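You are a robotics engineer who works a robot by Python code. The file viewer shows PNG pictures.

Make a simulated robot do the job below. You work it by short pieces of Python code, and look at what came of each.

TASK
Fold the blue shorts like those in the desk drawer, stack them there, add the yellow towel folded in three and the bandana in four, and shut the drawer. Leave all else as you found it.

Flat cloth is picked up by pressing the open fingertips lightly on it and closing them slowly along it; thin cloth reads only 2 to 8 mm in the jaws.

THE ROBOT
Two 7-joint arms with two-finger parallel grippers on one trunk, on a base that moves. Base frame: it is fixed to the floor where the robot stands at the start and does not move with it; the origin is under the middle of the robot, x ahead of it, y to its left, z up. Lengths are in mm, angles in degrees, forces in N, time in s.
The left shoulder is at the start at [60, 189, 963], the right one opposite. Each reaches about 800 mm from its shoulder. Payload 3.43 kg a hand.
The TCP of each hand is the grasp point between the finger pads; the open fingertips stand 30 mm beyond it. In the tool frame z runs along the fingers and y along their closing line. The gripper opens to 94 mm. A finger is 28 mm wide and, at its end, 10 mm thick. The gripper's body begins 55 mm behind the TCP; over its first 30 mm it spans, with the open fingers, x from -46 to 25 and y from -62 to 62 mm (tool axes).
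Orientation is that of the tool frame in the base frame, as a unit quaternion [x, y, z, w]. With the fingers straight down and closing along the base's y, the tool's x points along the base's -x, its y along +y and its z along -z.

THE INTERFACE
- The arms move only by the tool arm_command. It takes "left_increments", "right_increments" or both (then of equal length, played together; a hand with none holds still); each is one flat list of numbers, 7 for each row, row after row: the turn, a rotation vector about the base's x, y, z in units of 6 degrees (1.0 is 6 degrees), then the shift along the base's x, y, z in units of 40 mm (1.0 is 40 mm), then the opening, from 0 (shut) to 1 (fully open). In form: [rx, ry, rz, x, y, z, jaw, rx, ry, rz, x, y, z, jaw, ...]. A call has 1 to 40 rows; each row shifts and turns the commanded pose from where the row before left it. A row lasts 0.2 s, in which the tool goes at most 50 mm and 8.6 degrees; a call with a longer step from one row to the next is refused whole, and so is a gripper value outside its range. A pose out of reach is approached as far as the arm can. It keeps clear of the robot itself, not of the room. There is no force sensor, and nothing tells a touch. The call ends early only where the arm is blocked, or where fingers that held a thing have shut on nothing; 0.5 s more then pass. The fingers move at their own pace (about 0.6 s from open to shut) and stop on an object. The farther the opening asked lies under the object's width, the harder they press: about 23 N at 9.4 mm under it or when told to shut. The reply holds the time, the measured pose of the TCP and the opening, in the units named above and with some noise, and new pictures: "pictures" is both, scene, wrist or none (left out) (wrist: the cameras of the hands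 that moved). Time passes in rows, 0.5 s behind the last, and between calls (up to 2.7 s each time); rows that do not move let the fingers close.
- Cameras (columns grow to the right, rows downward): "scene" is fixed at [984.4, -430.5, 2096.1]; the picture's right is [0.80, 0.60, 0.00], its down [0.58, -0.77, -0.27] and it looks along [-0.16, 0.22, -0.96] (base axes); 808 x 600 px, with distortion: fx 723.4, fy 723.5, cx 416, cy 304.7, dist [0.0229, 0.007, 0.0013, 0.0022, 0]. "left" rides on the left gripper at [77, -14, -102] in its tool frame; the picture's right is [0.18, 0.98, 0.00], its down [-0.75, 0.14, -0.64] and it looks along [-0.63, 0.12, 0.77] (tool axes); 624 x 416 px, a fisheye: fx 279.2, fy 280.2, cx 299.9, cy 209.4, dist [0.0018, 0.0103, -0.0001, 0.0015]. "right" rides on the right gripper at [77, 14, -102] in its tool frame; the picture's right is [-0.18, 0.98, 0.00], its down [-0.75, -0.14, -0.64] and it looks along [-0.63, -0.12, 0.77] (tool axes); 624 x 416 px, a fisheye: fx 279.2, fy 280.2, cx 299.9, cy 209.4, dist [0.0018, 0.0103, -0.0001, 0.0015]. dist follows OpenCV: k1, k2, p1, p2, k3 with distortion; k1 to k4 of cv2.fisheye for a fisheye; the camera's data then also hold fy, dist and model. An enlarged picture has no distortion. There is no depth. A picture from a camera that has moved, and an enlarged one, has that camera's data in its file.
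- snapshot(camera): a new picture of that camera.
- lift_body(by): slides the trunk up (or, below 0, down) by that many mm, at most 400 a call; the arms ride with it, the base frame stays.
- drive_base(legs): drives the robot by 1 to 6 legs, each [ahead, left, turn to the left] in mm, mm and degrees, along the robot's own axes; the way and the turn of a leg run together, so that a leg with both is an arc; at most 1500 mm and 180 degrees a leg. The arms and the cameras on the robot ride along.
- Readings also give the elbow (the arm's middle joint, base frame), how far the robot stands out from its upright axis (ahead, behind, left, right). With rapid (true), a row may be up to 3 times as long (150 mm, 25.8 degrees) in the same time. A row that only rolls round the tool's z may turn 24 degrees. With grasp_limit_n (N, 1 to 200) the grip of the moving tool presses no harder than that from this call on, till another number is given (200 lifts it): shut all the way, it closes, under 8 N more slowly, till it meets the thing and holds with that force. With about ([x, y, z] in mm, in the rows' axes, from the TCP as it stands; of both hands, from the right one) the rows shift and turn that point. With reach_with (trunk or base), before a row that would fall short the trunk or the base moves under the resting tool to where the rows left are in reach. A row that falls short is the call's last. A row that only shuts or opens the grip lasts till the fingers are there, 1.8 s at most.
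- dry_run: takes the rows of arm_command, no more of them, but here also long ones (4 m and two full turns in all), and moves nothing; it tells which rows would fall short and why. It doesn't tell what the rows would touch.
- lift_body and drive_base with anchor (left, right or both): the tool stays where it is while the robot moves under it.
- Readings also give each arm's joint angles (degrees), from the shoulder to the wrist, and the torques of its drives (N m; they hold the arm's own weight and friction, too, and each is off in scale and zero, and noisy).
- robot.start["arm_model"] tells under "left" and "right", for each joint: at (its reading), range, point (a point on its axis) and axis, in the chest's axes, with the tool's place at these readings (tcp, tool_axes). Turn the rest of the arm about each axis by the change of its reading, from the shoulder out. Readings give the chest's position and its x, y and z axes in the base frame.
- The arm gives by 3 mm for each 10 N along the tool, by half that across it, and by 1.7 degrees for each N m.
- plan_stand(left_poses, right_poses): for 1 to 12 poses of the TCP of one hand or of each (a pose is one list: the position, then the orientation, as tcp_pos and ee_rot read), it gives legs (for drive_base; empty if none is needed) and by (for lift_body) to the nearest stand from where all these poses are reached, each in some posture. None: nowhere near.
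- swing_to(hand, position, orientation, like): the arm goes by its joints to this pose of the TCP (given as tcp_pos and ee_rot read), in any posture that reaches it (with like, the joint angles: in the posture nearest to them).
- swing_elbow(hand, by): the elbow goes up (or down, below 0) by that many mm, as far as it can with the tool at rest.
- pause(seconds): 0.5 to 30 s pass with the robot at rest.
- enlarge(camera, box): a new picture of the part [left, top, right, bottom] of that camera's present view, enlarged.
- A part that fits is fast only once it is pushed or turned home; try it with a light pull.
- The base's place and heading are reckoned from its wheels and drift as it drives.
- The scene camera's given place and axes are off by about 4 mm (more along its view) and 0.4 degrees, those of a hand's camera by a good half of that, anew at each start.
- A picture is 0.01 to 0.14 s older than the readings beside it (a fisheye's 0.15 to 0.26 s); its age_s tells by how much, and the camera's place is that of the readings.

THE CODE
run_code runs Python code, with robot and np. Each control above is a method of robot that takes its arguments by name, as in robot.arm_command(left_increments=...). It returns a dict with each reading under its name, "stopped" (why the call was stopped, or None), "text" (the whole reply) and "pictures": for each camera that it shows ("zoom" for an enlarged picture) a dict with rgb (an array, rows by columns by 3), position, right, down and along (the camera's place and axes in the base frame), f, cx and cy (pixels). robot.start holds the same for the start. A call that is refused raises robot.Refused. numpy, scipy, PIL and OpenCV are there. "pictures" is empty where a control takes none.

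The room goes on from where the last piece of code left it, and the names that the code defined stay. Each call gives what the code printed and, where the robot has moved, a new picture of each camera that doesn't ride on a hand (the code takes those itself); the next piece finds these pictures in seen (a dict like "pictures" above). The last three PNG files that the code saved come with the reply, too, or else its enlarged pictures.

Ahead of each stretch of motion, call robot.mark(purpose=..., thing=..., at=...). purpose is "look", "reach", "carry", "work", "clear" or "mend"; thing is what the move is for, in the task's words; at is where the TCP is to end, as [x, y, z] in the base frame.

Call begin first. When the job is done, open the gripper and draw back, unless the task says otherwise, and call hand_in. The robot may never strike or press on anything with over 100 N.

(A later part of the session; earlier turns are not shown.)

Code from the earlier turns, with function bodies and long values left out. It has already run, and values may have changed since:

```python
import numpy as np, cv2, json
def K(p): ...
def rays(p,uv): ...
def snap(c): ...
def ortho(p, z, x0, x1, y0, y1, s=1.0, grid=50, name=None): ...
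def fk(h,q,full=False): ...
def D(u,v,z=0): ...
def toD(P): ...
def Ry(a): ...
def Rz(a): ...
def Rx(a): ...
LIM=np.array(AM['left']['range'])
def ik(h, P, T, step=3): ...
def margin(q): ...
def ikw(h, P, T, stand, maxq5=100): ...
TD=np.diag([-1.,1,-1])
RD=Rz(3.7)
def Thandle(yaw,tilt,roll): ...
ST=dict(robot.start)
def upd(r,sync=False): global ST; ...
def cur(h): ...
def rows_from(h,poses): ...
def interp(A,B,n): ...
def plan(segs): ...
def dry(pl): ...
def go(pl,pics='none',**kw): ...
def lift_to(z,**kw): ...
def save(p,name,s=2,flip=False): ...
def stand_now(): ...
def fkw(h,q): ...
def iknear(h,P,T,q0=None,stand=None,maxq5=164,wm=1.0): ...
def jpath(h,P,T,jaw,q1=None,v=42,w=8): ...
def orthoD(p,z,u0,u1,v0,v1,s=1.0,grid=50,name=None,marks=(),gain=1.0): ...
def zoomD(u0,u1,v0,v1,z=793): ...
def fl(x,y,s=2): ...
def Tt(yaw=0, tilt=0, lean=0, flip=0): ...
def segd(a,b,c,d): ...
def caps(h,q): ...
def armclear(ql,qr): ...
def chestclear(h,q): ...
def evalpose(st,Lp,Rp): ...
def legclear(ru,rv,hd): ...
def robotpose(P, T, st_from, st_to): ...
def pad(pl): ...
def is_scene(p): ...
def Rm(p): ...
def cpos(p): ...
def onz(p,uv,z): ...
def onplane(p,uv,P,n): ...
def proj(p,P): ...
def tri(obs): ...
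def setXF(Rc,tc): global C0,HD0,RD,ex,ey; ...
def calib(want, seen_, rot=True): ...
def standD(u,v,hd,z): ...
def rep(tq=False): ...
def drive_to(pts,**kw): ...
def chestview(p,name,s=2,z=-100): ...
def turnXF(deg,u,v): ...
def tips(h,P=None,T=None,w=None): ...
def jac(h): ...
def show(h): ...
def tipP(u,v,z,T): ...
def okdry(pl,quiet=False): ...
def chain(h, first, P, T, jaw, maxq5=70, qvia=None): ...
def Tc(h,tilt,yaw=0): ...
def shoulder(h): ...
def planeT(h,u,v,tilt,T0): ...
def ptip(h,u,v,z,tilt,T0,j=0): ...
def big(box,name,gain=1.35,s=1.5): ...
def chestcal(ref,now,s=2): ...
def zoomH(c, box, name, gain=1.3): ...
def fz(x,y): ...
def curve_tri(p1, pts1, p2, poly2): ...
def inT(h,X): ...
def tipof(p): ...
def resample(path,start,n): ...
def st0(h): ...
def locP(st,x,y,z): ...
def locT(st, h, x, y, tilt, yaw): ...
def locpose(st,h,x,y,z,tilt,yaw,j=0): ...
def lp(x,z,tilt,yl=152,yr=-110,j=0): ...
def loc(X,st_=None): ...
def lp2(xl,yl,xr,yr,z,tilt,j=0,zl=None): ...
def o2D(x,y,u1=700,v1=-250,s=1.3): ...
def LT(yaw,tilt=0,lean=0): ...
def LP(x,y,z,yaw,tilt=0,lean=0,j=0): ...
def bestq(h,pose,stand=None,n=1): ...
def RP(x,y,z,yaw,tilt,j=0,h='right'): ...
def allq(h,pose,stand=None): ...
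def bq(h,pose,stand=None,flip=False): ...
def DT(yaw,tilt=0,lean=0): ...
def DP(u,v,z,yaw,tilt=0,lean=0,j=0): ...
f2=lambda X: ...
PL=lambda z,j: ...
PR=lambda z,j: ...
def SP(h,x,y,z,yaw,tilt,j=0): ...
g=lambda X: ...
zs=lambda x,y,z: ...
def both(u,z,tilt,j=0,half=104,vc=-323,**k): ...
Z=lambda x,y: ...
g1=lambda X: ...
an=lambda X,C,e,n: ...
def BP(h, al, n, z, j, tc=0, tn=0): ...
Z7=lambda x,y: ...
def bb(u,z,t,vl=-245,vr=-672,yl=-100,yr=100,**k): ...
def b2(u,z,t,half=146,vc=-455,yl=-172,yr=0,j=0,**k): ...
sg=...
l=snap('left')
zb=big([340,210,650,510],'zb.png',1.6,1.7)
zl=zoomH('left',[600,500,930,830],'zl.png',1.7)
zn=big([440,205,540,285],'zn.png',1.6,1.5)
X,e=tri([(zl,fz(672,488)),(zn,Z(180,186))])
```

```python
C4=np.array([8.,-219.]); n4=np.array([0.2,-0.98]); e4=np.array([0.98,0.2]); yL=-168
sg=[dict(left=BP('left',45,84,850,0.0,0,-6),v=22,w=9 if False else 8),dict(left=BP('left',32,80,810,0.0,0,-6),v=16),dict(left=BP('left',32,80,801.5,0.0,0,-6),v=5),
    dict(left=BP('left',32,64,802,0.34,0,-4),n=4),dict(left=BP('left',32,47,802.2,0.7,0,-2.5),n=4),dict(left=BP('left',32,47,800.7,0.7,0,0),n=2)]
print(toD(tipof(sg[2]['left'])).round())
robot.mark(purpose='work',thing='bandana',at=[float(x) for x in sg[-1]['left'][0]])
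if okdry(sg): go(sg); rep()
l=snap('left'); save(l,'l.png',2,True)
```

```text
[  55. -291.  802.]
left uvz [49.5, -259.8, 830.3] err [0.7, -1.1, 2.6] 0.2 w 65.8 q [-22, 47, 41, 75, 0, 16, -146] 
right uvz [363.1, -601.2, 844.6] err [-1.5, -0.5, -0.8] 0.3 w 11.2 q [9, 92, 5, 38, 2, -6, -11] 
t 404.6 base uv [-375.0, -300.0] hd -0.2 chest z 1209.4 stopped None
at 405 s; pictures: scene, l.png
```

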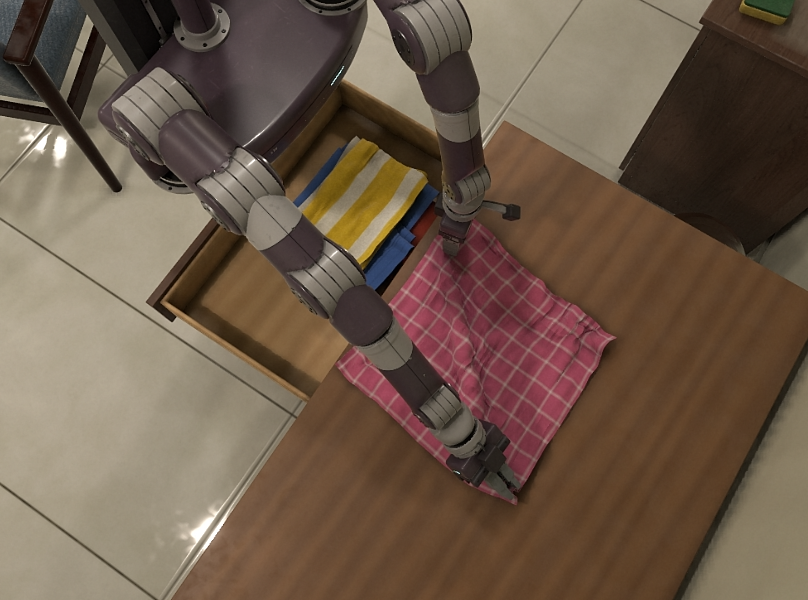

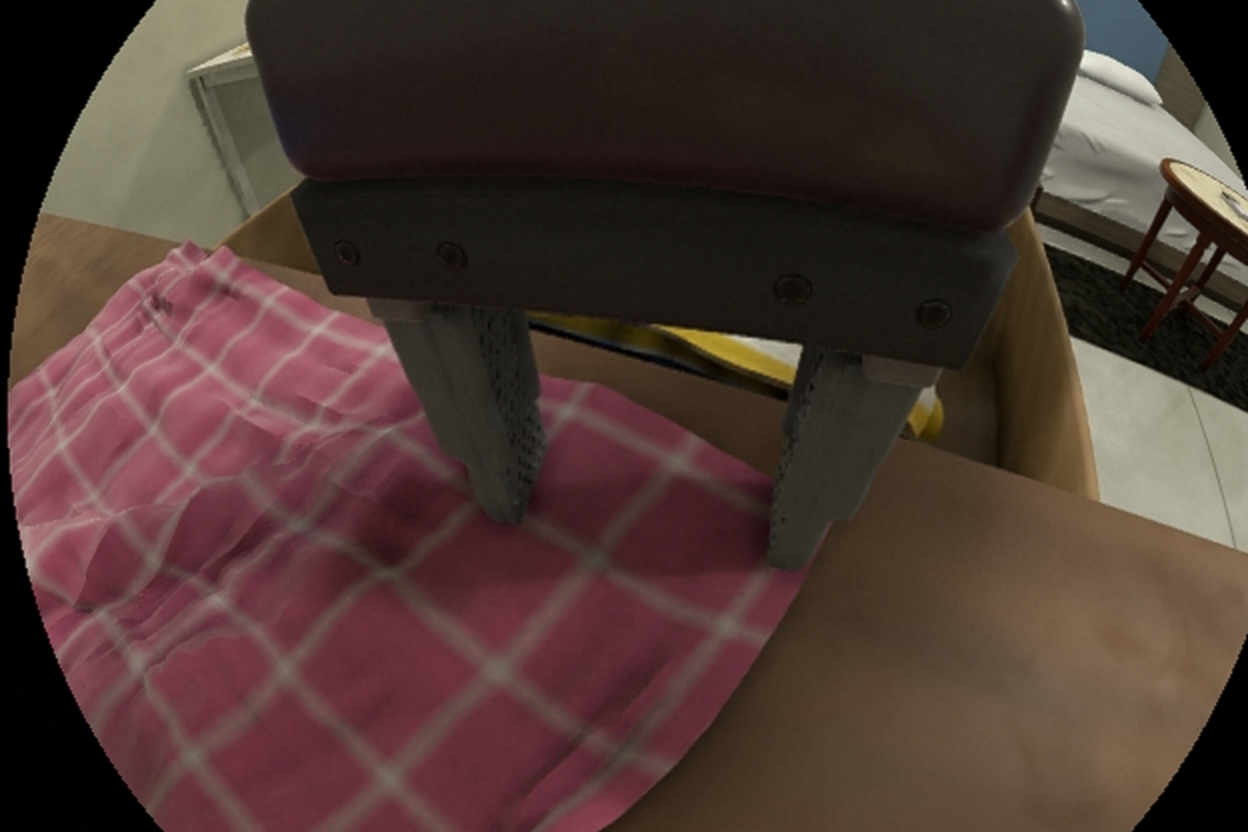

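```python
sg=[dict(right=ptip('right',385,-605,822,50,Tt(0),0.32),n=3),
    dict(right=ptip('right',383,-636,820,49,Tt(0),0.32),n=3),
    dict(left=BP('left',60,55,865,0.65,0,0),right=ptip('right',352,-640,880,42,Tt(5),0.45),v=22)]
robot.mark(purpose='clear',thing='bandana',at=[float(x) for x in sg[-1]['right'][0]])
if okdry(sg): go(sg); rep()
l=snap('left'); save(l,'l.png',2,True)
zb=big([340,210,650,510],'zb.png',1.6,1.7)
orthoD(zb,803,-40,460,-700,-180,1.9,50,'o.png',gain=1.5);
```

```text
left uvz [77.0, -260.9, 891.9] err [-0.8, -0.0, -0.1] 0.1 w 62.9 q [-21, 40, 38, 77, 0, 25, -146] 
right uvz [332.3, -635.8, 899.7] err [-2.1, 0.2, -0.4] 0.3 w 42.6 q [12, 72, 15, 50, -5, 1, -13] 
t 407.6 base uv [-375.0, -300.0] hd -0.2 chest z 1208.2 stopped None
at 408 s; pictures: scene, l.png, zb.png, o.png
```

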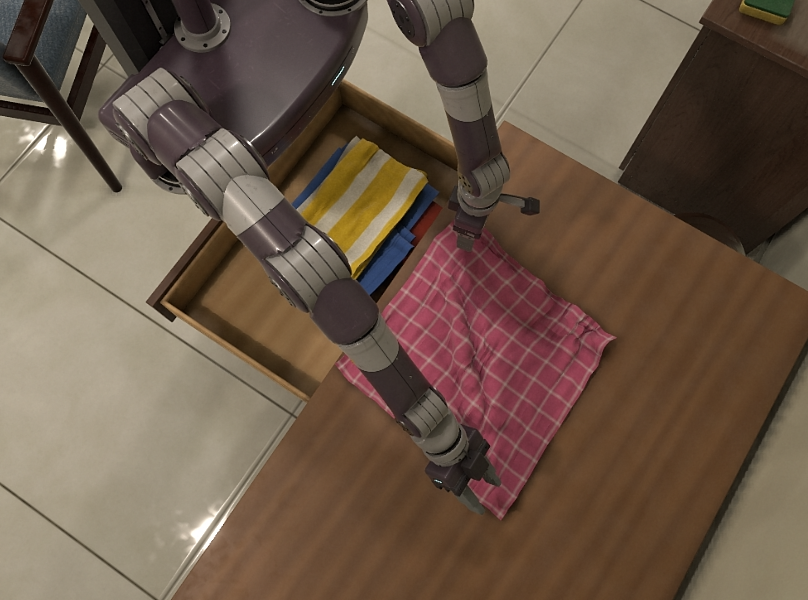

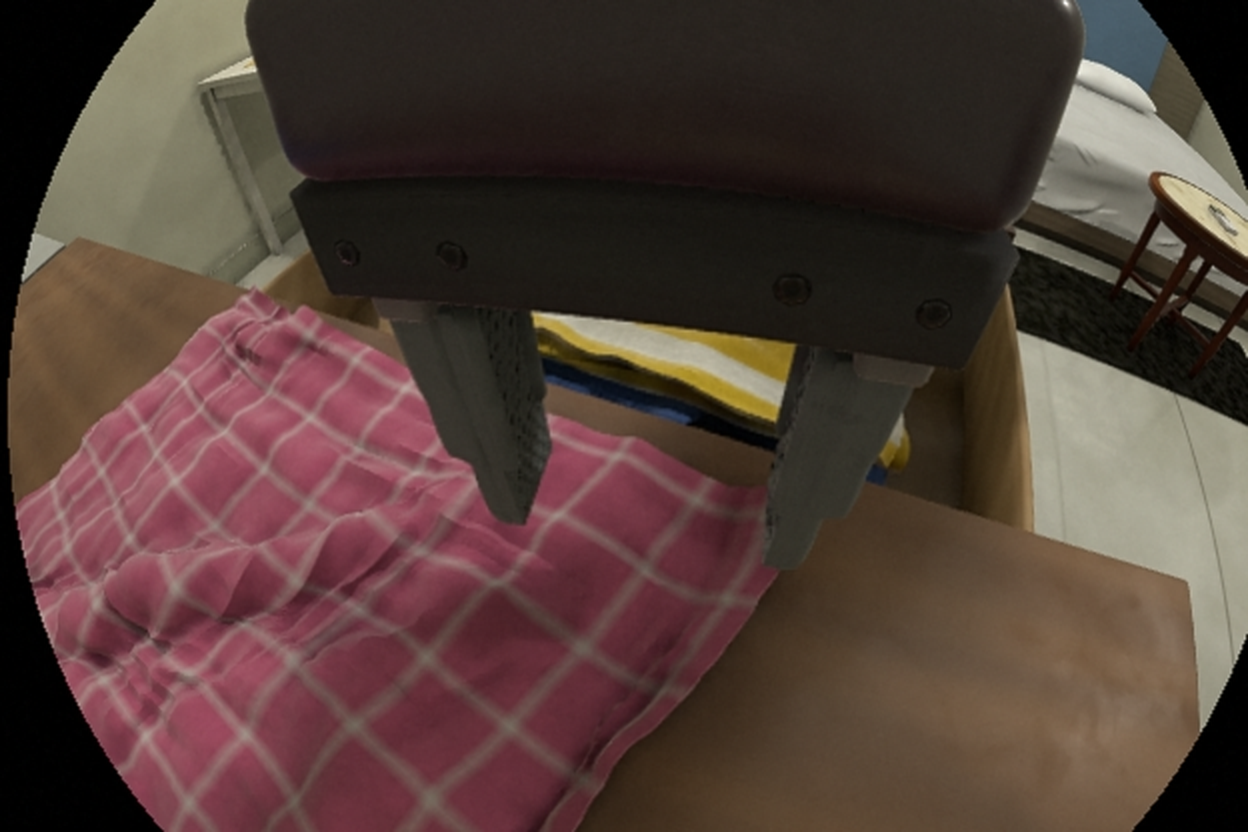

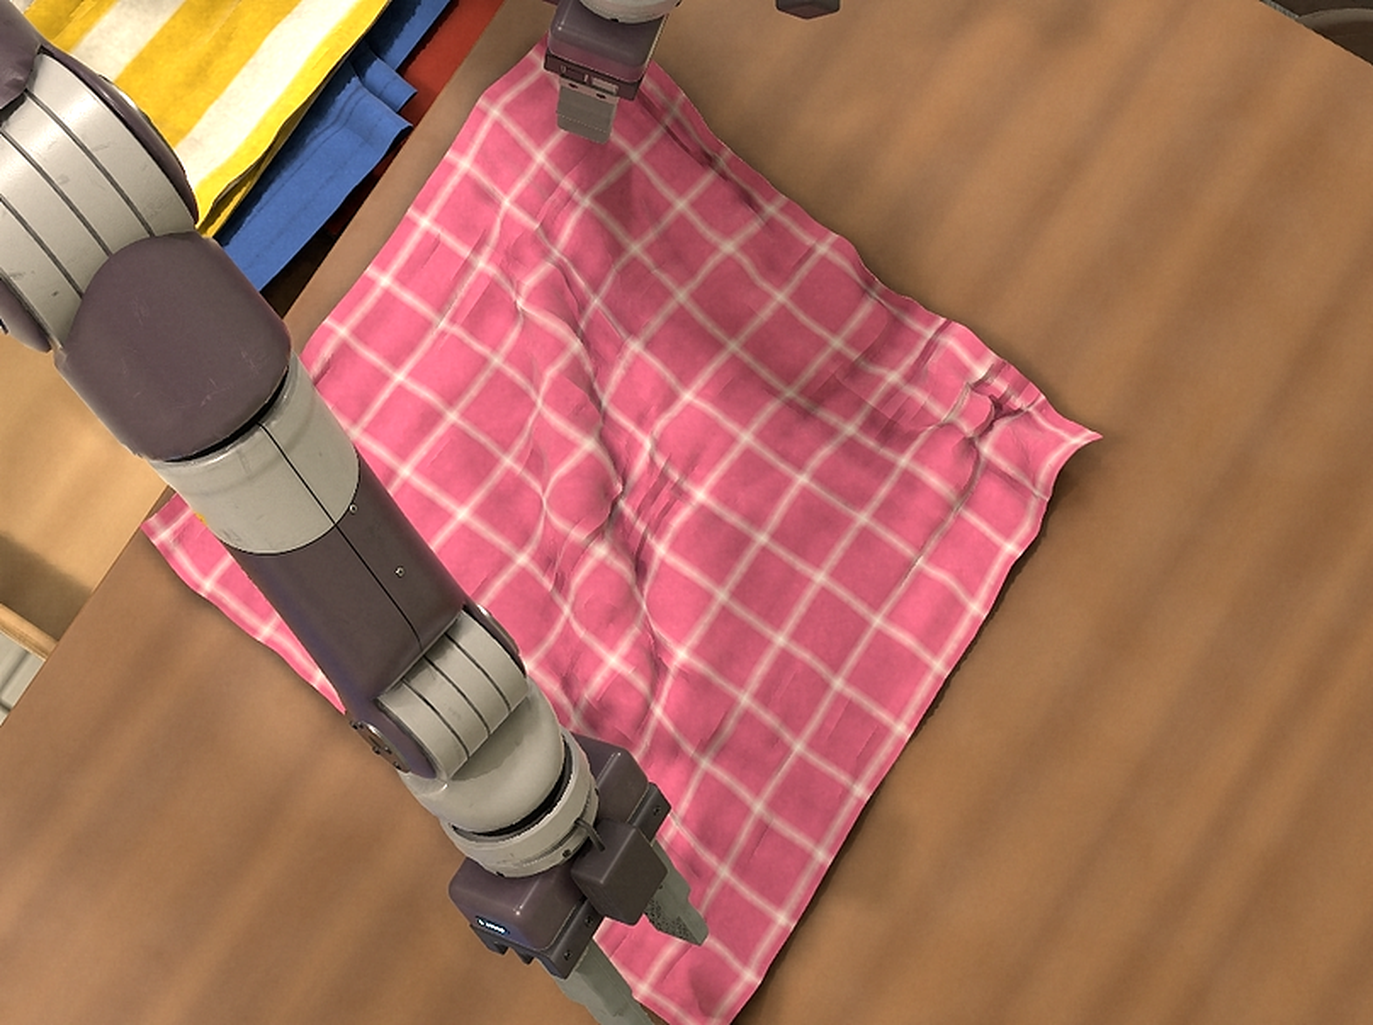

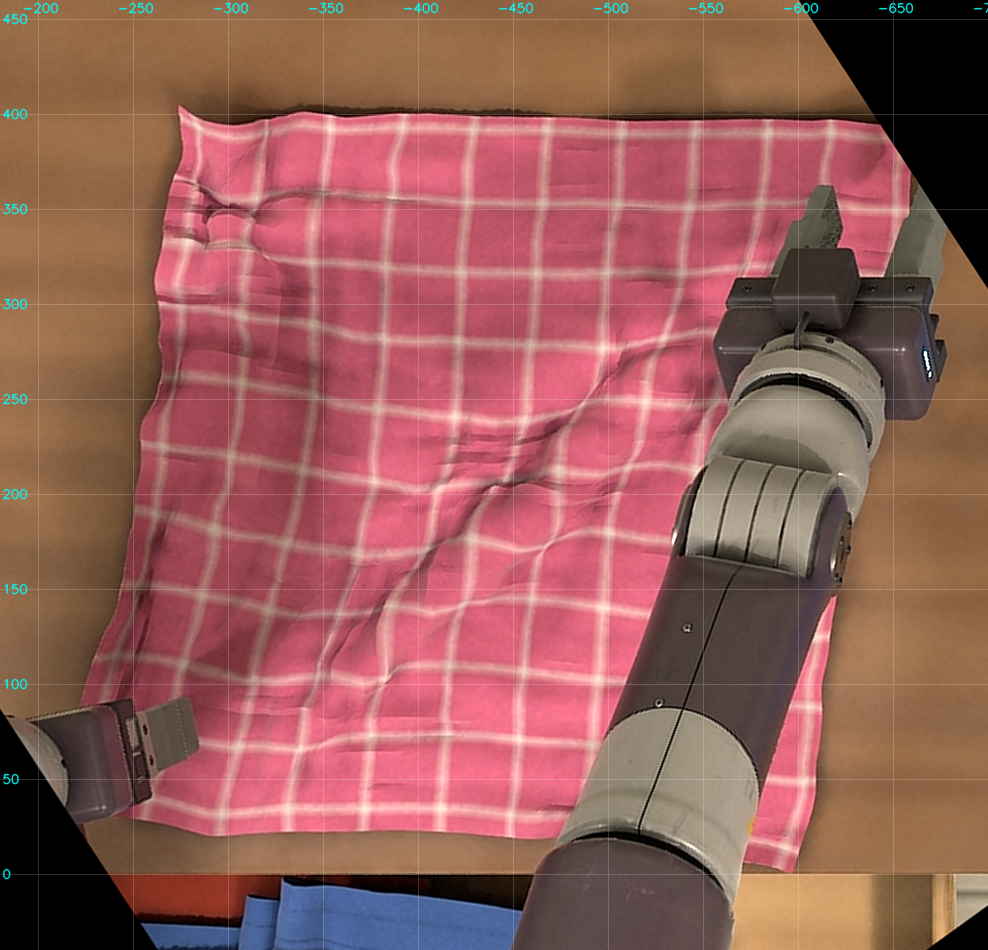

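```python
rep()
p=snap('scene'); save(p,'s.png',1.7)
zz=big([400,130,700,380],'z.png')
orthoD(zz,800,-60,500,-760,-120,s=1.6,name='o.png',gain=1.3);
```

```text
left uvz [77.0, -260.9, 891.9] err [-0.8, -0.0, -0.1] 0.1 w 62.9 q [-21, 40, 38, 77, 0, 25, -146] 
right uvz [332.3, -635.8, 899.7] err [-2.1, 0.2, -0.4] 0.3 w 42.6 q [12, 72, 15, 50, -5, 1, -13] 
t 407.6 base uv [-375.0, -300.0] hd -0.2 chest z 1208.2 stopped None
at 408 s; pictures: s.png, z.png, o.png
```

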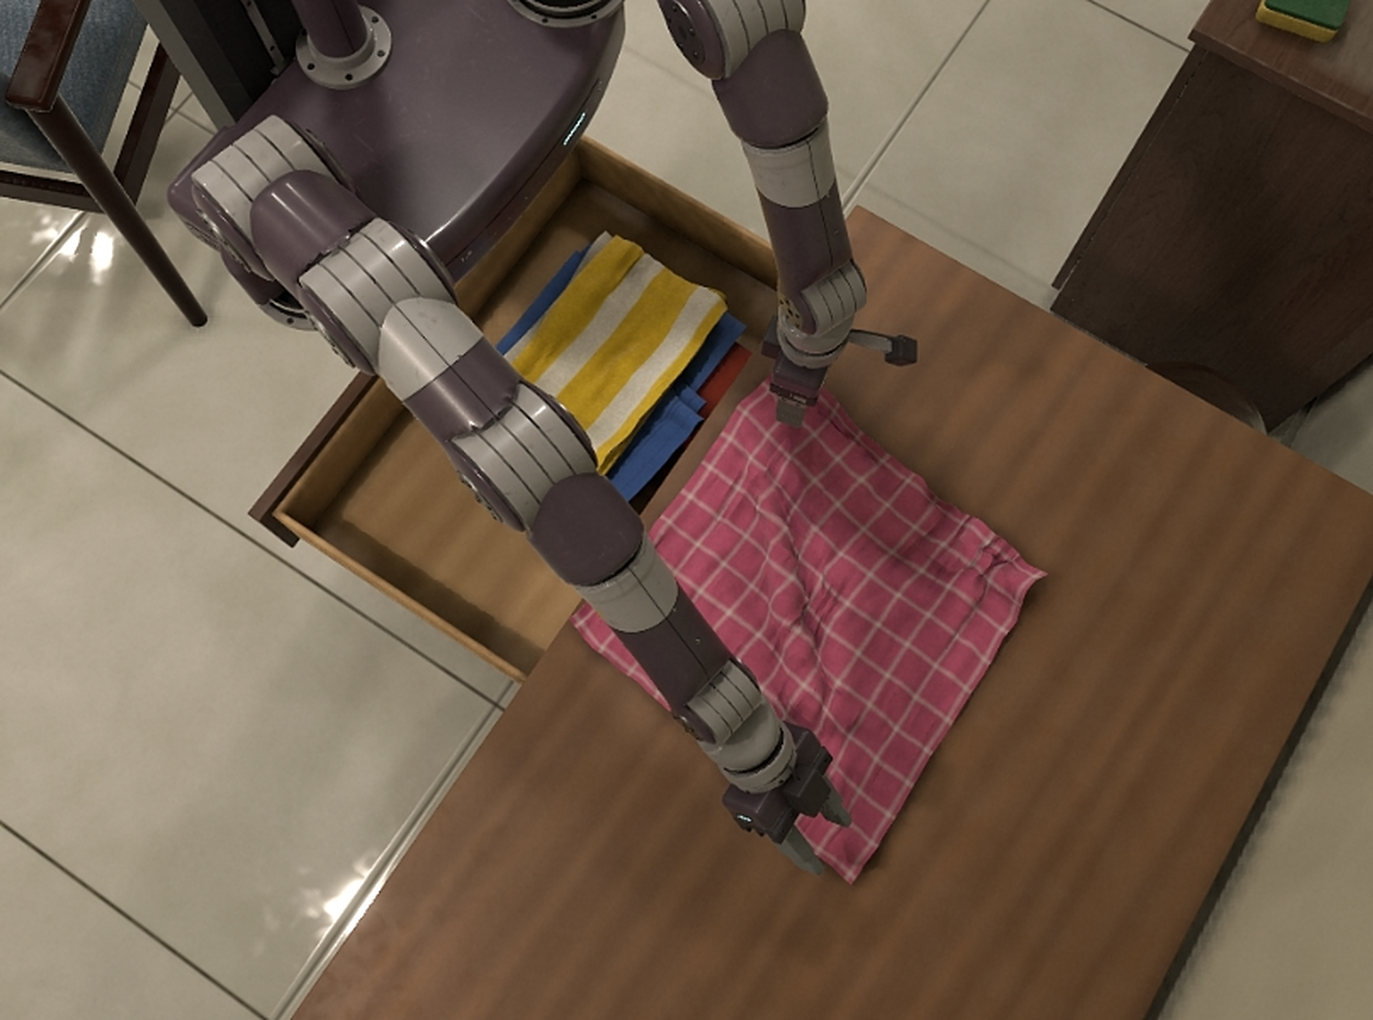

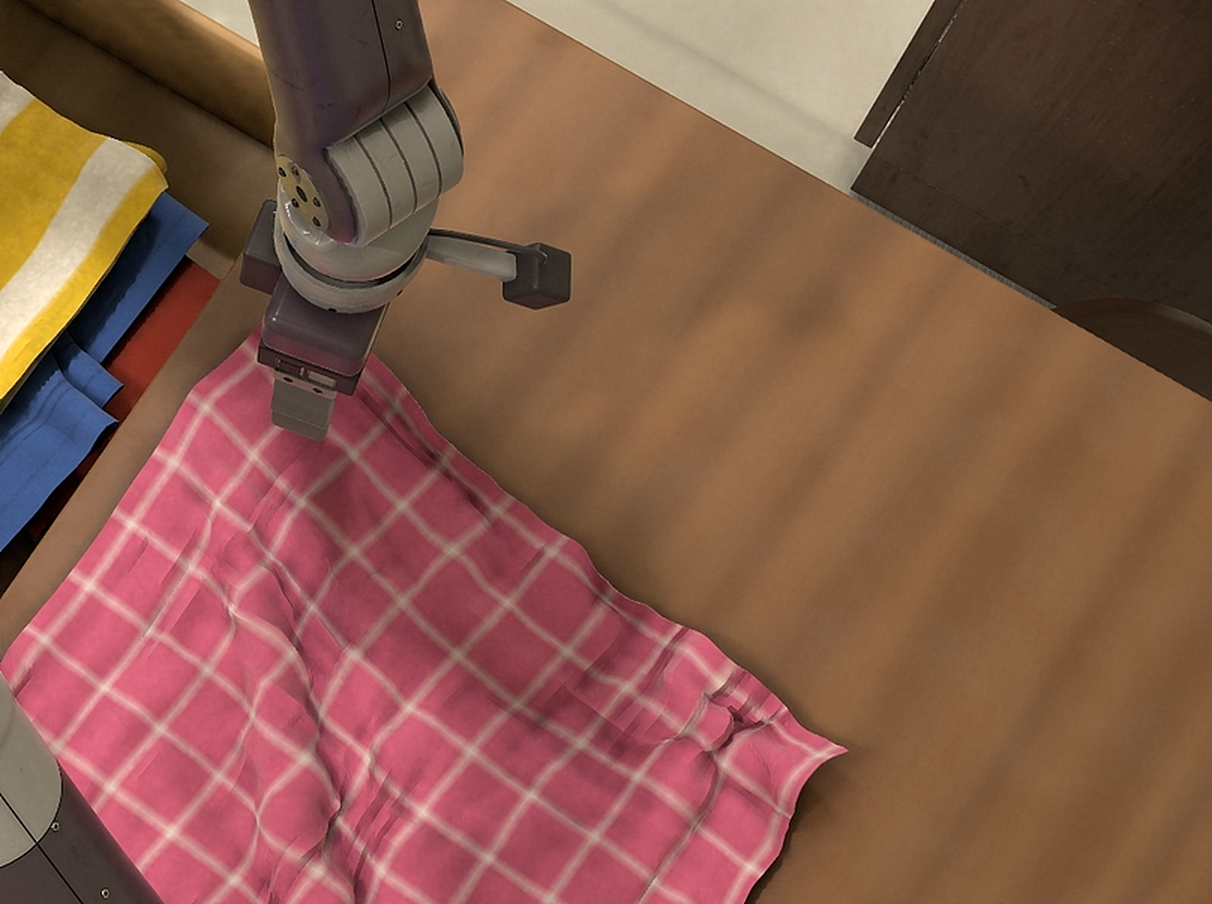

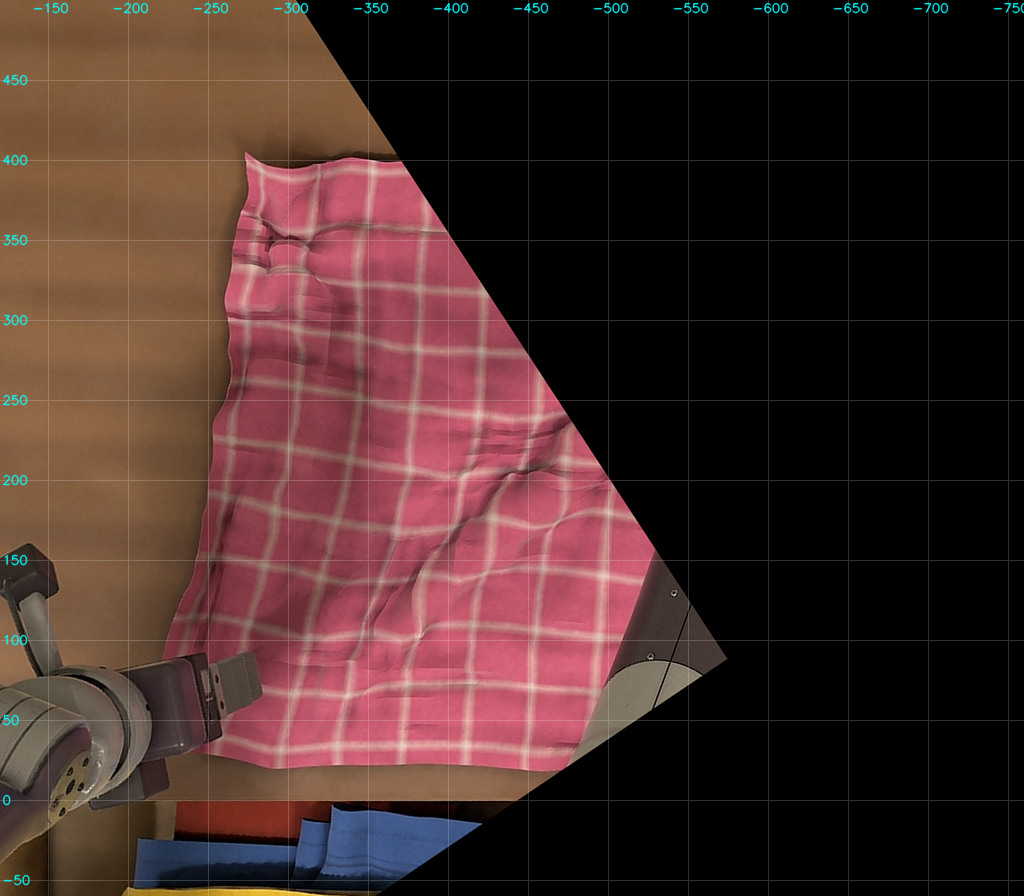

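```python
print(LIM)
for h in ('left','right'):
    print(h,[np.round(q).astype(int).tolist() for q in allq(h,cur(h))], ST[h+'_elbow'] if h+'_elbow' in ST else [k for k in ST if 'elbow' in k])
print(list(ST.keys()))
```

```text
[[-129.  129.]
 [ -18.  155.]
 [ -26.   95.]
 [   2.  147.]
 [-164.  164.]
 [-115.   55.]
 [-172.  172.]]
left [[-21, 23, 94, 15, 0, 48, -147], [-21, 23, 92, 18, 0, 47, -147], [-21, 23, 91, 20, 0, 46, -147], [-21, 23, 89, 23, 0, 45, -147], [-21, 23, 87, 26, 0, 44, -147], [-21, 23, 85, 28, 0, 43, -147], [-21, 24, 83, 31, 0, 42, -147], [-21, 24, 82, 34, 0, 41, -147], [-21, 24, 79, 36, 0, 40, -147], [-21, 25, 77, 39, 0, 39, -147], [-21, 26, 75, 41, 0, 38, -147], [-21, 26, 73, 44, 0, 37, -147], [-21, 27, 71, 46, 0, 36, -147], [-21, 28, 68, 49, 0, 35, -147], [-21, 29, 66, 52, 0, 34, -147], [-21, 30, 63, 54, 0, 33, -147], [-21, 31, 60, 57, 0, 32, -147], [-21, 32, 58, 60, 0, 31, -147], [-21, 33, 55, 62, 0, 30, -147], [-21, 34, 52, 65, 0, 29, -147], [-21, 36, 48, 68, 0, 28, -147], [-21, 37, 45, 71, 0, 27, -147], [-21, 39, 41, 74, 0, 26, -147], [-21, 41, 38, 77, 0, 25, -147], [-21, 43, 33, 80, 0, 24, -147], [-21, 45, 29, 83, 0, 23, -147], [-21, 47, 24, 87, 0, 22, -147], [-21, 50, 18, 91, 0, 21, -147], [-21, 54, 10, 96, 0, 20, -147], [-21, 60, -1, 102, 0, 19, -147], [-21, 71, -23, 113, 0, 19, -147]] [669.2, 29.1, 1328.9]
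right [[13, 68, 50, 3, 0, 17, -18], [13, 68, 49, 5, 0, 16, -18], [13, 67, 48, 8, -1, 15, -18], [13, 67, 47, 10, -1, 14, -17], [13, 67, 46, 12, -1, 13, -17], [13, 66, 44, 15, -1, 12, -17], [13, 66, 43, 18, -1, 11, -17], [13, 66, 41, 20, -1, 10, -17], [13, 66, 40, 23, -1, 9, -17], [13, 67, 38, 26, -1, 8, -17], [13, 67, 35, 29, -1, 7, -17], [13, 67, 33, 32, -1, 6, -17], [13, 68, 30, 35, -1, 5, -17], [13, 69, 27, 38, -2, 4, -16], [13, 70, 24, 41, -2, 3, -16], [13, 71, 21, 45, -4, 2, -14], [13, 72, 16, 48, -7, 1, -11], [13, 74, 11, 53, -47, 0, 29], [13, 74, 11, 53, 133, 0, -151], [13, 77, 4, 58, 9, -1, -27]] [701.1, -325.1, 1229.1]
['stopped', 'text', 'time', 'left_tcp_pos', 'left_ee_rot', 'left_grip_width', 'left_joint angles', 'left_joint torques', 'left_elbow', 'right_tcp_pos', 'right_ee_rot', 'right_grip_width', 'right_joint angles', 'right_joint torques', 'right_elbow', "left joints allow a turn about the tool's z of", "right joints allow a turn about the tool's z of", 'trunk travel left (down, up)', 'robot x, y, heading', 'stands out', 'chest position', 'chest axes']
at 408 s; pictures: none, as the robot has not moved
```

```python
def HP(h,c,z,A,half,t=0,r=0,j=0,flip=False):
    # hands' line turned by A (deg, ccw) about c; t: tilt about the closing line, fingers toward the line's right end; r: tilt about the line, fingers toward its forward side
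    s=1 if h=='left' else -1
    q=np.array(c)+s*half*np.array([-np.sin(np.radians(A)),np.cos(np.radians(A))])
    T=RD@Rz(A)@Ry(-r)@Rx(-t)@Rz(-90*s+(180 if flip else 0))@TD
    return (D(q[0],q[1],z)-T[:,2]*27,T,j)
def ikq(h,pose,st):
    Rb=Rz(st[2]); o=np.array([st[0],st[1],st[3]])
    S=[q for q in ik(h,Rb.T@(np.array(pose[0])-o),Rb.T@pose[1],2) if abs(q[4])<=130]
    return None if not S else max(S,key=margin)
def ev(st,L,R):
    ql=ikq('left',L,st);qr=ikq('right',R,st)
    if ql is None or qr is None: return ('noL' if ql is None else '')+('noR' if qr is None else '')
    return (int(margin(ql)),int(margin(qr)),int(armclear(ql,qr)),ql.round().astype(int).tolist(),qr.round().astype(int).tolist())
print(np.round(RD.T@HP('left',(0,0),800,0,100,15)[1],2))
for vb in (-300,-370,-435):
  for zc in (1208,1170):
    st=standD(-372,vb,0,zc)
    for tl,tr in ((0,0),(15,15),(15,0),(-10,0)):
        print('P1',vb,zc,tl,tr,ev(st,HP('left',(215,-432),802,-2,133,tl),HP('right',(215,-432),802,-2,133,tr)))
st=standD(-372,-300,0,1208)
for B in (0,-15,-30,-45):
    for uc in (185,210):
      for dv in (0,-80,80):
        for tl,tr in ((8,-8),(0,-15),(-15,-25)):
            e=ev(st,HP('left',(uc,-300+dv),803,B,58,tl),HP('right',(uc,-300+dv),803,B,58,tr))
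            if not isinstance(e,str): print('P2',B,uc,dv,tl,tr,e[:3])
```

```text
[[-0.    1.   -0.  ]
 [ 0.97  0.   -0.26]
 [-0.26 -0.   -0.97]]
P1 -300 1208 0 0 noL
P1 -300 1208 15 15 (4, 10, 160, [-13, 90, 4, 35, 19, 51, -91], [2, 84, 2, 52, -22, 44, -74])
P1 -300 1208 15 0 (4, 11, 197, [-13, 90, 4, 35, 19, 51, -91], [8, 80, 9, 47, 0, 44, -96])
P1 -300 1208 -10 0 noL
P1 -300 1170 0 0 noL
P1 -300 1170 15 15 (6, 10, 160, [-13, 85, -3, 48, 20, 49, -91], [2, 80, -4, 62, -22, 44, -74])
P1 -300 1170 15 0 (6, 11, 197, [-13, 85, -3, 48, 20, 49, -91], [8, 75, 5, 56, 0, 44, -96])
P1 -300 1170 -10 0 noL
P1 -370 1208 0 0 (4, 12, 169, [-12, 86, 6, 38, 0, 50, -80], [1, 79, 8, 51, 0, 42, -89])
P1 -370 1208 15 15 (8, 7, 160, [-6, 88, -1, 47, 21, 47, -100], [-6, 81, 10, 45, -20, 48, -68])
P1 -370 1208 15 0 (8, 12, 197, [-6, 88, -1, 47, 21, 47, -100], [1, 79, 8, 51, 0, 42, -89])
P1 -370 1208 -10 0 noL
P1 -370 1170 0 0 (4, 12, 169, [-12, 78, 8, 44, 0, 50, -80], [1, 76, 1, 61, 0, 42, -89])
P1 -370 1170 15 15 (8, 7, 160, [-6, 81, 0, 54, 21, 47, -100], [-6, 75, 8, 53, -20, 48, -68])
P1 -370 1170 15 0 (8, 12, 197, [-6, 81, 0, 54, 21, 47, -100], [1, 76, 1, 61, 0, 42, -89])
P1 -370 1170 -10 0 noL
P1 -435 1208 0 0 (9, 12, 169, [-6, 82, 7, 45, 0, 46, -86], [-6, 84, -1, 55, 0, 42, -82])
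P1 -435 1208 15 15 (6, 3, 160, [1, 84, 7, 43, 20, 49, -107], [-13, 90, -4, 49, -19, 51, -63])
P1 -435 1208 15 0 (6, 12, 197, [1, 84, 7, 43, 20, 49, -107], [-6, 84, -1, 55, 0, 42, -82])
P1 -435 1208 -10 0 (6, 12, 129, [-10, 90, -7, 51, -13, 48, -73], [-6, 84, -1, 55, 0, 42, -82])
P1 -435 1170 0 0 (9, 11, 169, [-6, 76, 5, 52, 0, 46, -86], [-6, 73, 10, 54, 0, 44, -82])
P1 -435 1170 15 15 (6, 3, 160, [1, 77, 8, 50, 20, 49, -107], [-13, 83, -4, 55, -19, 51, -63])
P1 -435 1170 15 0 (6, 11, 197, [1, 77, 8, 50, 20, 49, -107], [-6, 73, 10, 54, 0, 44, -82])
P1 -435 1170 -10 0 (4, 11, 129, [-10, 76, 10, 46, -13, 50, -74], [-6, 73, 10, 54, 0, 44, -82])
P2 0 185 0 8 -8 (17, 17, 49)
P2 0 185 0 0 -15 (14, 18, 47)
P2 0 185 0 -15 -25 (4, 15, 34)
P2 0 185 -80 8 -8 (13, 20, 49)
P2 0 185 -80 0 -15 (6, 17, 47)
P2 0 185 80 8 -8 (20, 13, 49)
P2 0 185 80 0 -15 (18, 17, 47)
P2 0 185 80 -15 -25 (11, 15, 34)
P2 0 210 0 8 -8 (11, 11, 49)
P2 0 210 0 0 -15 (9, 12, 47)
P2 0 210 -80 8 -8 (5, 12, 49)
P2 0 210 80 8 -8 (12, 5, 49)
P2 0 210 80 0 -15 (12, 9, 47)
P2 0 210 80 -15 -25 (4, 8, 34)
P2 -15 185 0 8 -8 (9, 25, 49)
P2 -15 185 0 0 -15 (11, 29, 47)
P2 -15 185 0 -15 -25 (7, 39, 34)
P2 -15 185 -80 8 -8 (3, 26, 49)
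P2 -15 185 -80 0 -15 (0, 27, 47)
P2 -15 185 80 8 -8 (10, 21, 49)
P2 -15 185 80 0 -15 (14, 26, 47)
P2 -15 185 80 -15 -25 (15, 37, 34)
P2 -15 210 0 0 -15 (0, 24, 47)
P2 -15 210 80 8 -8 (2, 15, 49)
P2 -15 210 80 0 -15 (6, 21, 47)
P2 -15 210 80 -15 -25 (7, 24, 34)
P2 -30 185 0 0 -15 (6, 37, 47)
P2 -30 185 0 -15 -25 (11, 57, 34)
P2 -30 185 80 8 -8 (3, 27, 49)
P2 -30 185 80 0 -15 (11, 36, 47)
P2 -30 185 80 -15 -25 (18, 54, 34)
P2 -30 210 0 -15 -25 (2, 47, 34)
P2 -30 210 80 0 -15 (0, 30, 47)
P2 -30 210 80 -15 -25 (13, 46, 34)
P2 -45 185 0 -15 -25 (15, 58, 34)
P2 -45 185 80 0 -15 (6, 41, 47)
P2 -45 185 80 -15 -25 (22, 58, 34)
P2 -45 210 0 -15 -25 (5, 57, 34)
P2 -45 210 80 -15 -25 (17, 57, 34)
at 408 s; pictures: none, as the robot has not moved
```

```python
stroke=[(130,985,10),(105,958,12),(60,935,16),(10,895,21),(-25,855,25),(-55,822,29),(-100,815,6)]
def lay1(c,A,s,z,r,tl,tr,half=133,j=0):
    cc=np.array(c)+s*np.array([np.cos(np.radians(A)),np.sin(np.radians(A))])
    return HP('left',cc,z,A,half,tl,r,j),HP('right',cc,z,A,half,tr,r,j,flip=True)
for vb in (-370,-400):
    st=standD(-370,vb,0,1190)
    for tl,tr in ((10,10),(12,18),(12,22)):
        print('P1',vb,tl,tr,ev(st,HP('left',(215,-432),802,-2,133,tl),HP('right',(215,-432),802,-2,133,tr,flip=True)))
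st=standD(-370,-370,0,1190)
for A,uc in ((90,188),(78,195)):
  for vc in (-400,-450,-500):
    for tl,tr in ((12,18),(12,24)):
        print(A,vc,tl,tr,[ (lambda e:e if isinstance(e,str) else e[:3])(ev(st,*lay1((uc,vc),A,s,z,r,tl,tr))) for s,z,r in stroke])
```

```text
P1 -370 10 10 (9, 11, 115, [-8, 82, 2, 50, 14, 46, -93], [-4, 78, 6, 55, -14, 44, 106])
P1 -370 12 18 (8, 7, 101, [-7, 82, 4, 48, 17, 46, -96], [-7, 87, -9, 60, -24, 48, 117])
P1 -370 12 22 (8, 3, 94, [-7, 82, 4, 48, 17, 46, -96], [-9, 82, 5, 49, -28, 52, 120])
P1 -400 10 10 (8, 10, 115, [-5, 78, 10, 46, 14, 46, -97], [-7, 82, -3, 59, -14, 44, 109])
P1 -400 12 18 (10, 4, 101, [-4, 86, -7, 57, 17, 45, -100], [-10, 83, 0, 53, -23, 50, 118])
P1 -400 12 22 (10, 0, 94, [-4, 86, -7, 57, 17, 45, -100], [-12, 83, 6, 45, -26, 55, 121])
90 -400 12 18 ['noR', 'noR', (24, 8, -16), (16, 15, -27), (10, 14, -39), (0, 10, -46), (27, 17, -39)]
90 -400 12 24 ['noR', (30, 13, -3), (24, 23, -9), (16, 27, -24), (10, 26, -32), (0, 28, -37), (27, 31, -31)]
90 -450 12 18 ['noR', (27, 3, -17), (20, 12, -24), (10, 15, -34), (0, 13, -39), 'noL', (17, 16, -41)]
90 -450 12 24 [(28, 12, -7), (27, 19, -7), (20, 25, -18), (10, 26, -29), (0, 26, -31), 'noL', (17, 30, -29)]
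90 -500 12 18 [(23, 2, -22), (20, 8, -24), (13, 13, -33), (2, 13, -41), 'noL', 'noLnoR', (7, 13, -44)]
90 -500 12 24 [(23, 18, -8), (20, 22, -15), (13, 26, -24), (2, 25, -31), 'noL', 'noL', (7, 29, -29)]
78 -400 12 18 ['noR', 'noR', (36, 8, 19), (36, 21, 13), (34, 26, 2), (12, 25, -12), (36, 25, 2)]
78 -400 12 24 ['noR', 'noR', (36, 23, 23), (36, 33, 9), (34, 35, -2), (12, 34, -14), (36, 37, -1)]
78 -450 12 18 ['noR', 'noR', (26, 13, 10), (19, 21, 0), (13, 23, -7), (5, 21, -17), (30, 25, -8)]
78 -450 12 24 ['noR', (31, 13, 14), (26, 26, 13), (19, 33, 0), (13, 33, -10), (5, 38, -16), (30, 37, -9)]
78 -500 12 18 ['noR', (27, 2, -1), (20, 14, -1), (12, 19, -8), (3, 19, -11), 'noL', (22, 23, -15)]
78 -500 12 24 [(26, 10, 5), (27, 19, 12), (20, 28, 4), (12, 30, -5), (3, 29, -11), 'noL', (22, 35, -13)]
at 408 s; pictures: none, as the robot has not moved
```

```python
def lay1(c,A,s,z,r,tl,tr,half=133,j=0):
    cc=np.array(c)+s*np.array([np.cos(np.radians(A)),np.sin(np.radians(A))])
    return HP('left',cc,z,A,half,tl,r,j),HP('right',cc,z,A,half,tr,r,j)
stroke=[(125,985,20),(100,958,20),(60,935,20),(10,895,22),(-25,855,25),(-55,822,29),(-100,815,6)]
st=standD(-370,-370,0,1190)
for A,uc in ((45,190),(55,195),(62,195)):
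  for vc in (-420,-470,-520):
    for tl,tr in ((10,12),(10,18)):
        print(A,vc,tl,tr,[ (lambda e:e if isinstance(e,str) else e[:3])(ev(st,*lay1((uc,vc),A,s,z,r,tl,tr))) for s,z,r in stroke])
for B in (-45,-35,-28):
    for dv in (-60,0,60,120):
        for tl,tr in ((-5,-15),(-12,-18),(-18,-22)):
            e=ev(st,HP('left',(193,-370+dv),803,B,58,tl),HP('right',(193,-370+dv),803,B,58,tr))
            if not isinstance(e,str): print('P2',B,dv,tl,tr,e[:3])
```

```text
45 -420 10 12 ['noR', (39, 8, 119), (40, 21, 125), (51, 30, 110), (53, 39, 92), (57, 58, 78), (55, 36, 89)]
45 -420 10 18 ['noR', (39, 17, 109), (40, 28, 112), (51, 43, 98), (53, 48, 82), (57, 59, 70), (55, 40, 80)]
45 -470 10 12 ['noR', (35, 9, 106), (35, 21, 113), (45, 24, 98), (59, 36, 83), (56, 56, 69), (48, 35, 76)]
45 -470 10 18 [(31, 9, 94), (35, 19, 98), (35, 29, 104), (45, 34, 90), (59, 55, 75), (56, 56, 63), (48, 42, 70)]
45 -520 10 12 ['noR', (30, 11, 94), (31, 20, 98), (38, 18, 78), (47, 34, 67), (50, 53, 62), (43, 28, 64)]
45 -520 10 18 [(27, 11, 81), (30, 21, 87), (31, 29, 92), (38, 24, 73), (47, 49, 62), (50, 57, 58), (43, 42, 61)]
55 -420 10 12 ['noR', 'noR', (36, 15, 94), (53, 20, 80), (58, 9, 64), (57, 50, 51), (47, 29, 61)]
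55 -420 10 18 ['noR', (35, 11, 79), (36, 24, 88), (53, 27, 74), (58, 35, 58), (57, 54, 45), (47, 38, 55)]
55 -470 10 12 ['noR', (30, 0, 72), (32, 16, 80), (42, 15, 60), (45, 3, 45), (47, 44, 40), (41, 21, 51)]
55 -470 10 18 [(28, 1, 63), (30, 15, 70), (32, 25, 75), (42, 19, 56), (45, 40, 45), (47, 53, 37), (41, 35, 47)]
55 -520 10 12 ['noR', (26, 2, 57), (25, 15, 64), (34, 9, 41), (36, 2, 38), (35, 40, 32), (35, 14, 37)]
55 -520 10 18 [(24, 7, 52), (26, 17, 58), (25, 21, 58), (34, 11, 38), (36, 37, 35), (35, 52, 32), (35, 23, 36)]
62 -420 10 12 ['noR', 'noR', (41, 10, 69), (47, 13, 52), (48, 3, 38), (46, 41, 30), (43, 19, 39)]
62 -420 10 18 ['noR', (31, 9, 59), (41, 23, 68), (47, 18, 49), (48, 35, 38), (46, 48, 27), (43, 30, 34)]
62 -470 10 12 ['noR', 'noR', (27, 10, 54), (36, 8, 33), (37, 0, 33), (36, 37, 19), (38, 12, 27)]
62 -470 10 18 [(26, 1, 44), (27, 15, 52), (27, 20, 51), (36, 10, 30), (37, 31, 29), (36, 50, 18), (38, 20, 25)]
62 -520 10 12 ['noR', 'noR', (22, 9, 37), (19, 3, 12), (15, 3, 20), (8, 31, 9), (30, 6, 10)]
62 -520 10 18 [(20, 6, 32), (22, 16, 41), (22, 14, 30), (19, 4, 12), (15, 33, 18), (8, 46, 12), (30, 9, 8)]
P2 -45 -60 -12 -18 (0, 47, 28)
P2 -45 -60 -18 -22 (4, 60, 21)
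P2 -45 0 -5 -15 (5, 43, 38)
P2 -45 0 -12 -18 (11, 47, 28)
P2 -45 0 -18 -22 (15, 59, 21)
P2 -45 60 -5 -15 (9, 41, 38)
P2 -45 60 -12 -18 (18, 44, 28)
P2 -45 60 -18 -22 (22, 54, 21)
P2 -45 120 -5 -15 (14, 36, 38)
P2 -45 120 -12 -18 (21, 41, 28)
P2 -45 120 -18 -22 (26, 46, 21)
P2 -35 0 -5 -15 (6, 38, 38)
P2 -35 0 -12 -18 (9, 39, 28)
P2 -35 0 -18 -22 (10, 52, 21)
P2 -35 60 -5 -15 (10, 37, 38)
P2 -35 60 -12 -18 (16, 39, 28)
P2 -35 60 -18 -22 (17, 49, 21)
P2 -35 120 -5 -15 (15, 34, 38)
P2 -35 120 -12 -18 (20, 38, 28)
P2 -35 120 -18 -22 (23, 40, 21)
P2 -28 0 -5 -15 (7, 34, 38)
P2 -28 0 -12 -18 (9, 35, 28)
P2 -28 0 -18 -22 (8, 43, 21)
P2 -28 60 -5 -15 (12, 33, 38)
P2 -28 60 -12 -18 (14, 35, 28)
P2 -28 60 -18 -22 (15, 41, 21)
P2 -28 120 -5 -15 (14, 31, 38)
P2 -28 120 -12 -18 (19, 34, 28)
P2 -28 120 -18 -22 (20, 36, 21)
at 408 s; pictures: none, as the robot has not moved
```

```python
pL=np.array([219.,-303.]); pR=np.array([209.,-578.])
for zc in (1208,1180):
    st=standD(-375,-300,-0.2,zc)
    for tl,tr in ((15,15),(18,15),(20,15)):
        print(zc,tl,tr,ev(st,HP('left',pL,802,-9,0,tl),HP('right',pR,802,-9,0,tr)))
Lp=HP('left',pL+[-2,6],850,-9,0,17,0,0.62); Rp=HP('right',pR+[-2,6],850,-9,0,15,0,0.62)
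a_=jpath('left',*Lp); b_=jpath('right',*Rp); n=max(len(a_),len(b_))
pl=dict(left=resample(a_,st0('left'),n),right=resample(b_,st0('right'),n))
print(n,[round(toD(tipof(p))[2]) for p in pl['left']],[round(toD(tipof(p))[2]) for p in pl['right']])
print(okdry(pl))
pl2={h:pl[h]+interp(pl[h][-1],HP(h,q,802,-9,0,t,0,0.62),3) for h,q,t in (('left',pL,17),('right',pR,15))}
print(okdry(pl2))
```

```text
1208 15 15 noL
1208 18 15 noL
1208 20 15 noL
1180 15 15 (0, 5, 169, [-13, 93, -9, 42, 19, 54, -96], [3, 79, 6, 49, -20, 49, -71])
1180 18 15 (0, 5, 175, [-12, 91, -5, 40, 22, 55, -99], [3, 79, 6, 49, -20, 49, -71])
1180 20 15 noL
12 [863, 861, 859, 858, 856, 854, 853, 852, 851, 850, 850, 850] [872, 865, 859, 853, 849, 846, 844, 843, 843, 844, 846, 850]
True
True
at 408 s; pictures: scene
```

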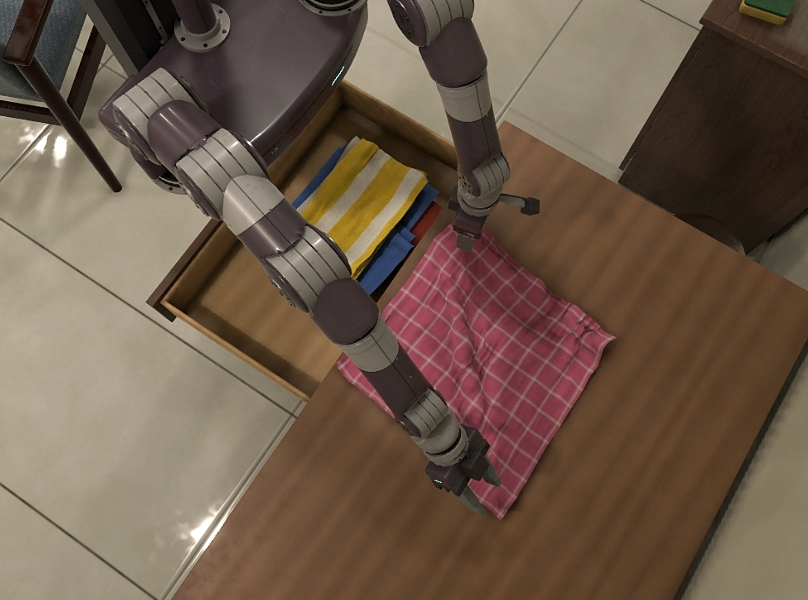

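```python
for vb in (-370,-400,-430):
  for zc in (1208,1180):
    st=standD(-369,vb,0,zc)
    for tl,tr in ((0,0),(6,8),(10,10)):
        print(vb,zc,tl,tr,ev(st,HP('left',pL,802,-9,0,tl),HP('right',pR,802,-9,0,tr)))
```

```text
-370 1208 0 0 (6, 14, 178, [-13, 87, 1, 44, 0, 48, -86], [2, 81, 2, 57, 0, 40, -83])
-370 1208 6 8 (6, 10, 169, [-10, 85, 4, 42, 8, 48, -94], [-1, 81, 6, 51, -11, 44, -71])
-370 1208 10 10 (6, 10, 174, [-9, 86, 4, 42, 13, 49, -99], [-2, 83, 2, 53, -14, 45, -69])
-370 1180 0 0 (6, 14, 178, [-13, 81, 3, 48, 0, 48, -86], [2, 81, -7, 67, 0, 40, -83])
-370 1180 6 8 (6, 10, 169, [-10, 80, 5, 47, 8, 48, -94], [-1, 77, 3, 58, -11, 44, -71])
-370 1180 10 10 (6, 10, 174, [-9, 80, 6, 46, 13, 49, -99], [-2, 80, -2, 60, -14, 45, -69])
-400 1208 0 0 (9, 14, 178, [-10, 84, 3, 46, 0, 46, -89], [-1, 81, 2, 57, 0, 40, -80])
-400 1208 6 8 (8, 10, 169, [-7, 85, 3, 47, 8, 46, -97], [-5, 83, 2, 53, -11, 44, -68])
-400 1208 10 10 (7, 9, 174, [-6, 86, 0, 47, 14, 47, -103], [-6, 87, -6, 57, -14, 45, -66])
-400 1180 0 0 (9, 14, 178, [-10, 79, 3, 52, 0, 46, -89], [-1, 80, -6, 66, 0, 40, -80])
-400 1180 6 8 (8, 10, 169, [-7, 80, 2, 52, 8, 46, -97], [-5, 80, -3, 61, -11, 44, -68])
-400 1180 10 10 (7, 7, 174, [-6, 81, 1, 52, 14, 47, -103], [-6, 75, 10, 51, -13, 47, -66])
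-430 1208 0 0 (11, 14, 178, [-7, 85, -1, 52, 0, 44, -92], [-5, 83, -3, 59, 0, 40, -76])
-430 1208 6 8 (10, 8, 169, [-4, 89, -9, 56, 8, 45, -101], [-8, 81, 8, 47, -11, 47, -66])
-430 1208 10 10 (7, 7, 174, [-2, 84, 6, 45, 13, 48, -106], [-9, 84, 3, 49, -13, 48, -63])
-430 1180 0 0 (11, 12, 178, [-7, 82, -4, 58, 0, 44, -92], [-5, 73, 10, 55, 0, 42, -76])
-430 1180 6 8 (8, 8, 169, [-4, 76, 9, 48, 8, 47, -101], [-8, 76, 7, 53, -11, 47, -66])
-430 1180 10 10 (7, 7, 174, [-2, 78, 6, 49, 13, 48, -106], [-9, 80, 1, 55, -13, 48, -63])
at 408 s; pictures: none, as the robot has not moved
```

```python
robot.mark(purpose='reach',thing='bandana',at=D(pL[0],pL[1],830).tolist())
drive_to([(-369,-385,None)])
Lp=HP('left',pL+[0,2],852,-9,0,6,0,0.62); Rp=HP('right',pR+[0,4],852,-9,0,10,0,0.62)
a_=jpath('left',*Lp); b_=jpath('right',*Rp); n=max(len(a_),len(b_))
pl=dict(left=resample(a_,st0('left'),n),right=resample(b_,st0('right'),n))
zmin=min(toD(tipof(p))[2] for h in pl for p in pl[h]); print(n,zmin)
if zmin>835 and okdry(pl): go(pl)
rep()
pl_=snap('left'); pr_=snap('right'); ps=snap('scene')
def ov(p,h,name,cen,z=801,s=4,hw=110):
    orthoD(p,z,cen[0]-hw,cen[0]+hw,cen[1]-hw,cen[1]+hw,s=s,grid=20,name=name,gain=1.25,marks=[cen])
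orthoD(pl_,801,-20,440,-480,-180,s=2.2,grid=50,name='l.png',gain=1.2,marks=[pL]); orthoD(pr_,801,-20,440,-700,-400,s=2.2,grid=50,name='r.png',gain=1.2,marks=[pR]); save(ps,'s.png',1.6)
```

```text
12 844.9609087619781
left uvz [219.9, -296.6, 879.4] err [0.4, 1.6, 0.5] 0.0 w 59.8 q [-8, 68, 18, 47, 8, 47, -96] 
right uvz [210.1, -567.3, 878.6] err [0.4, 2.1, 0.0] 0.4 w 58.5 q [-5, 70, 9, 59, -13, 46, -67] 
t 412.6 base uv [-367.0, -385.0] hd -0.0 chest z 1208.2 stopped None
at 413 s; pictures: scene, l.png, r.png, s.png
```

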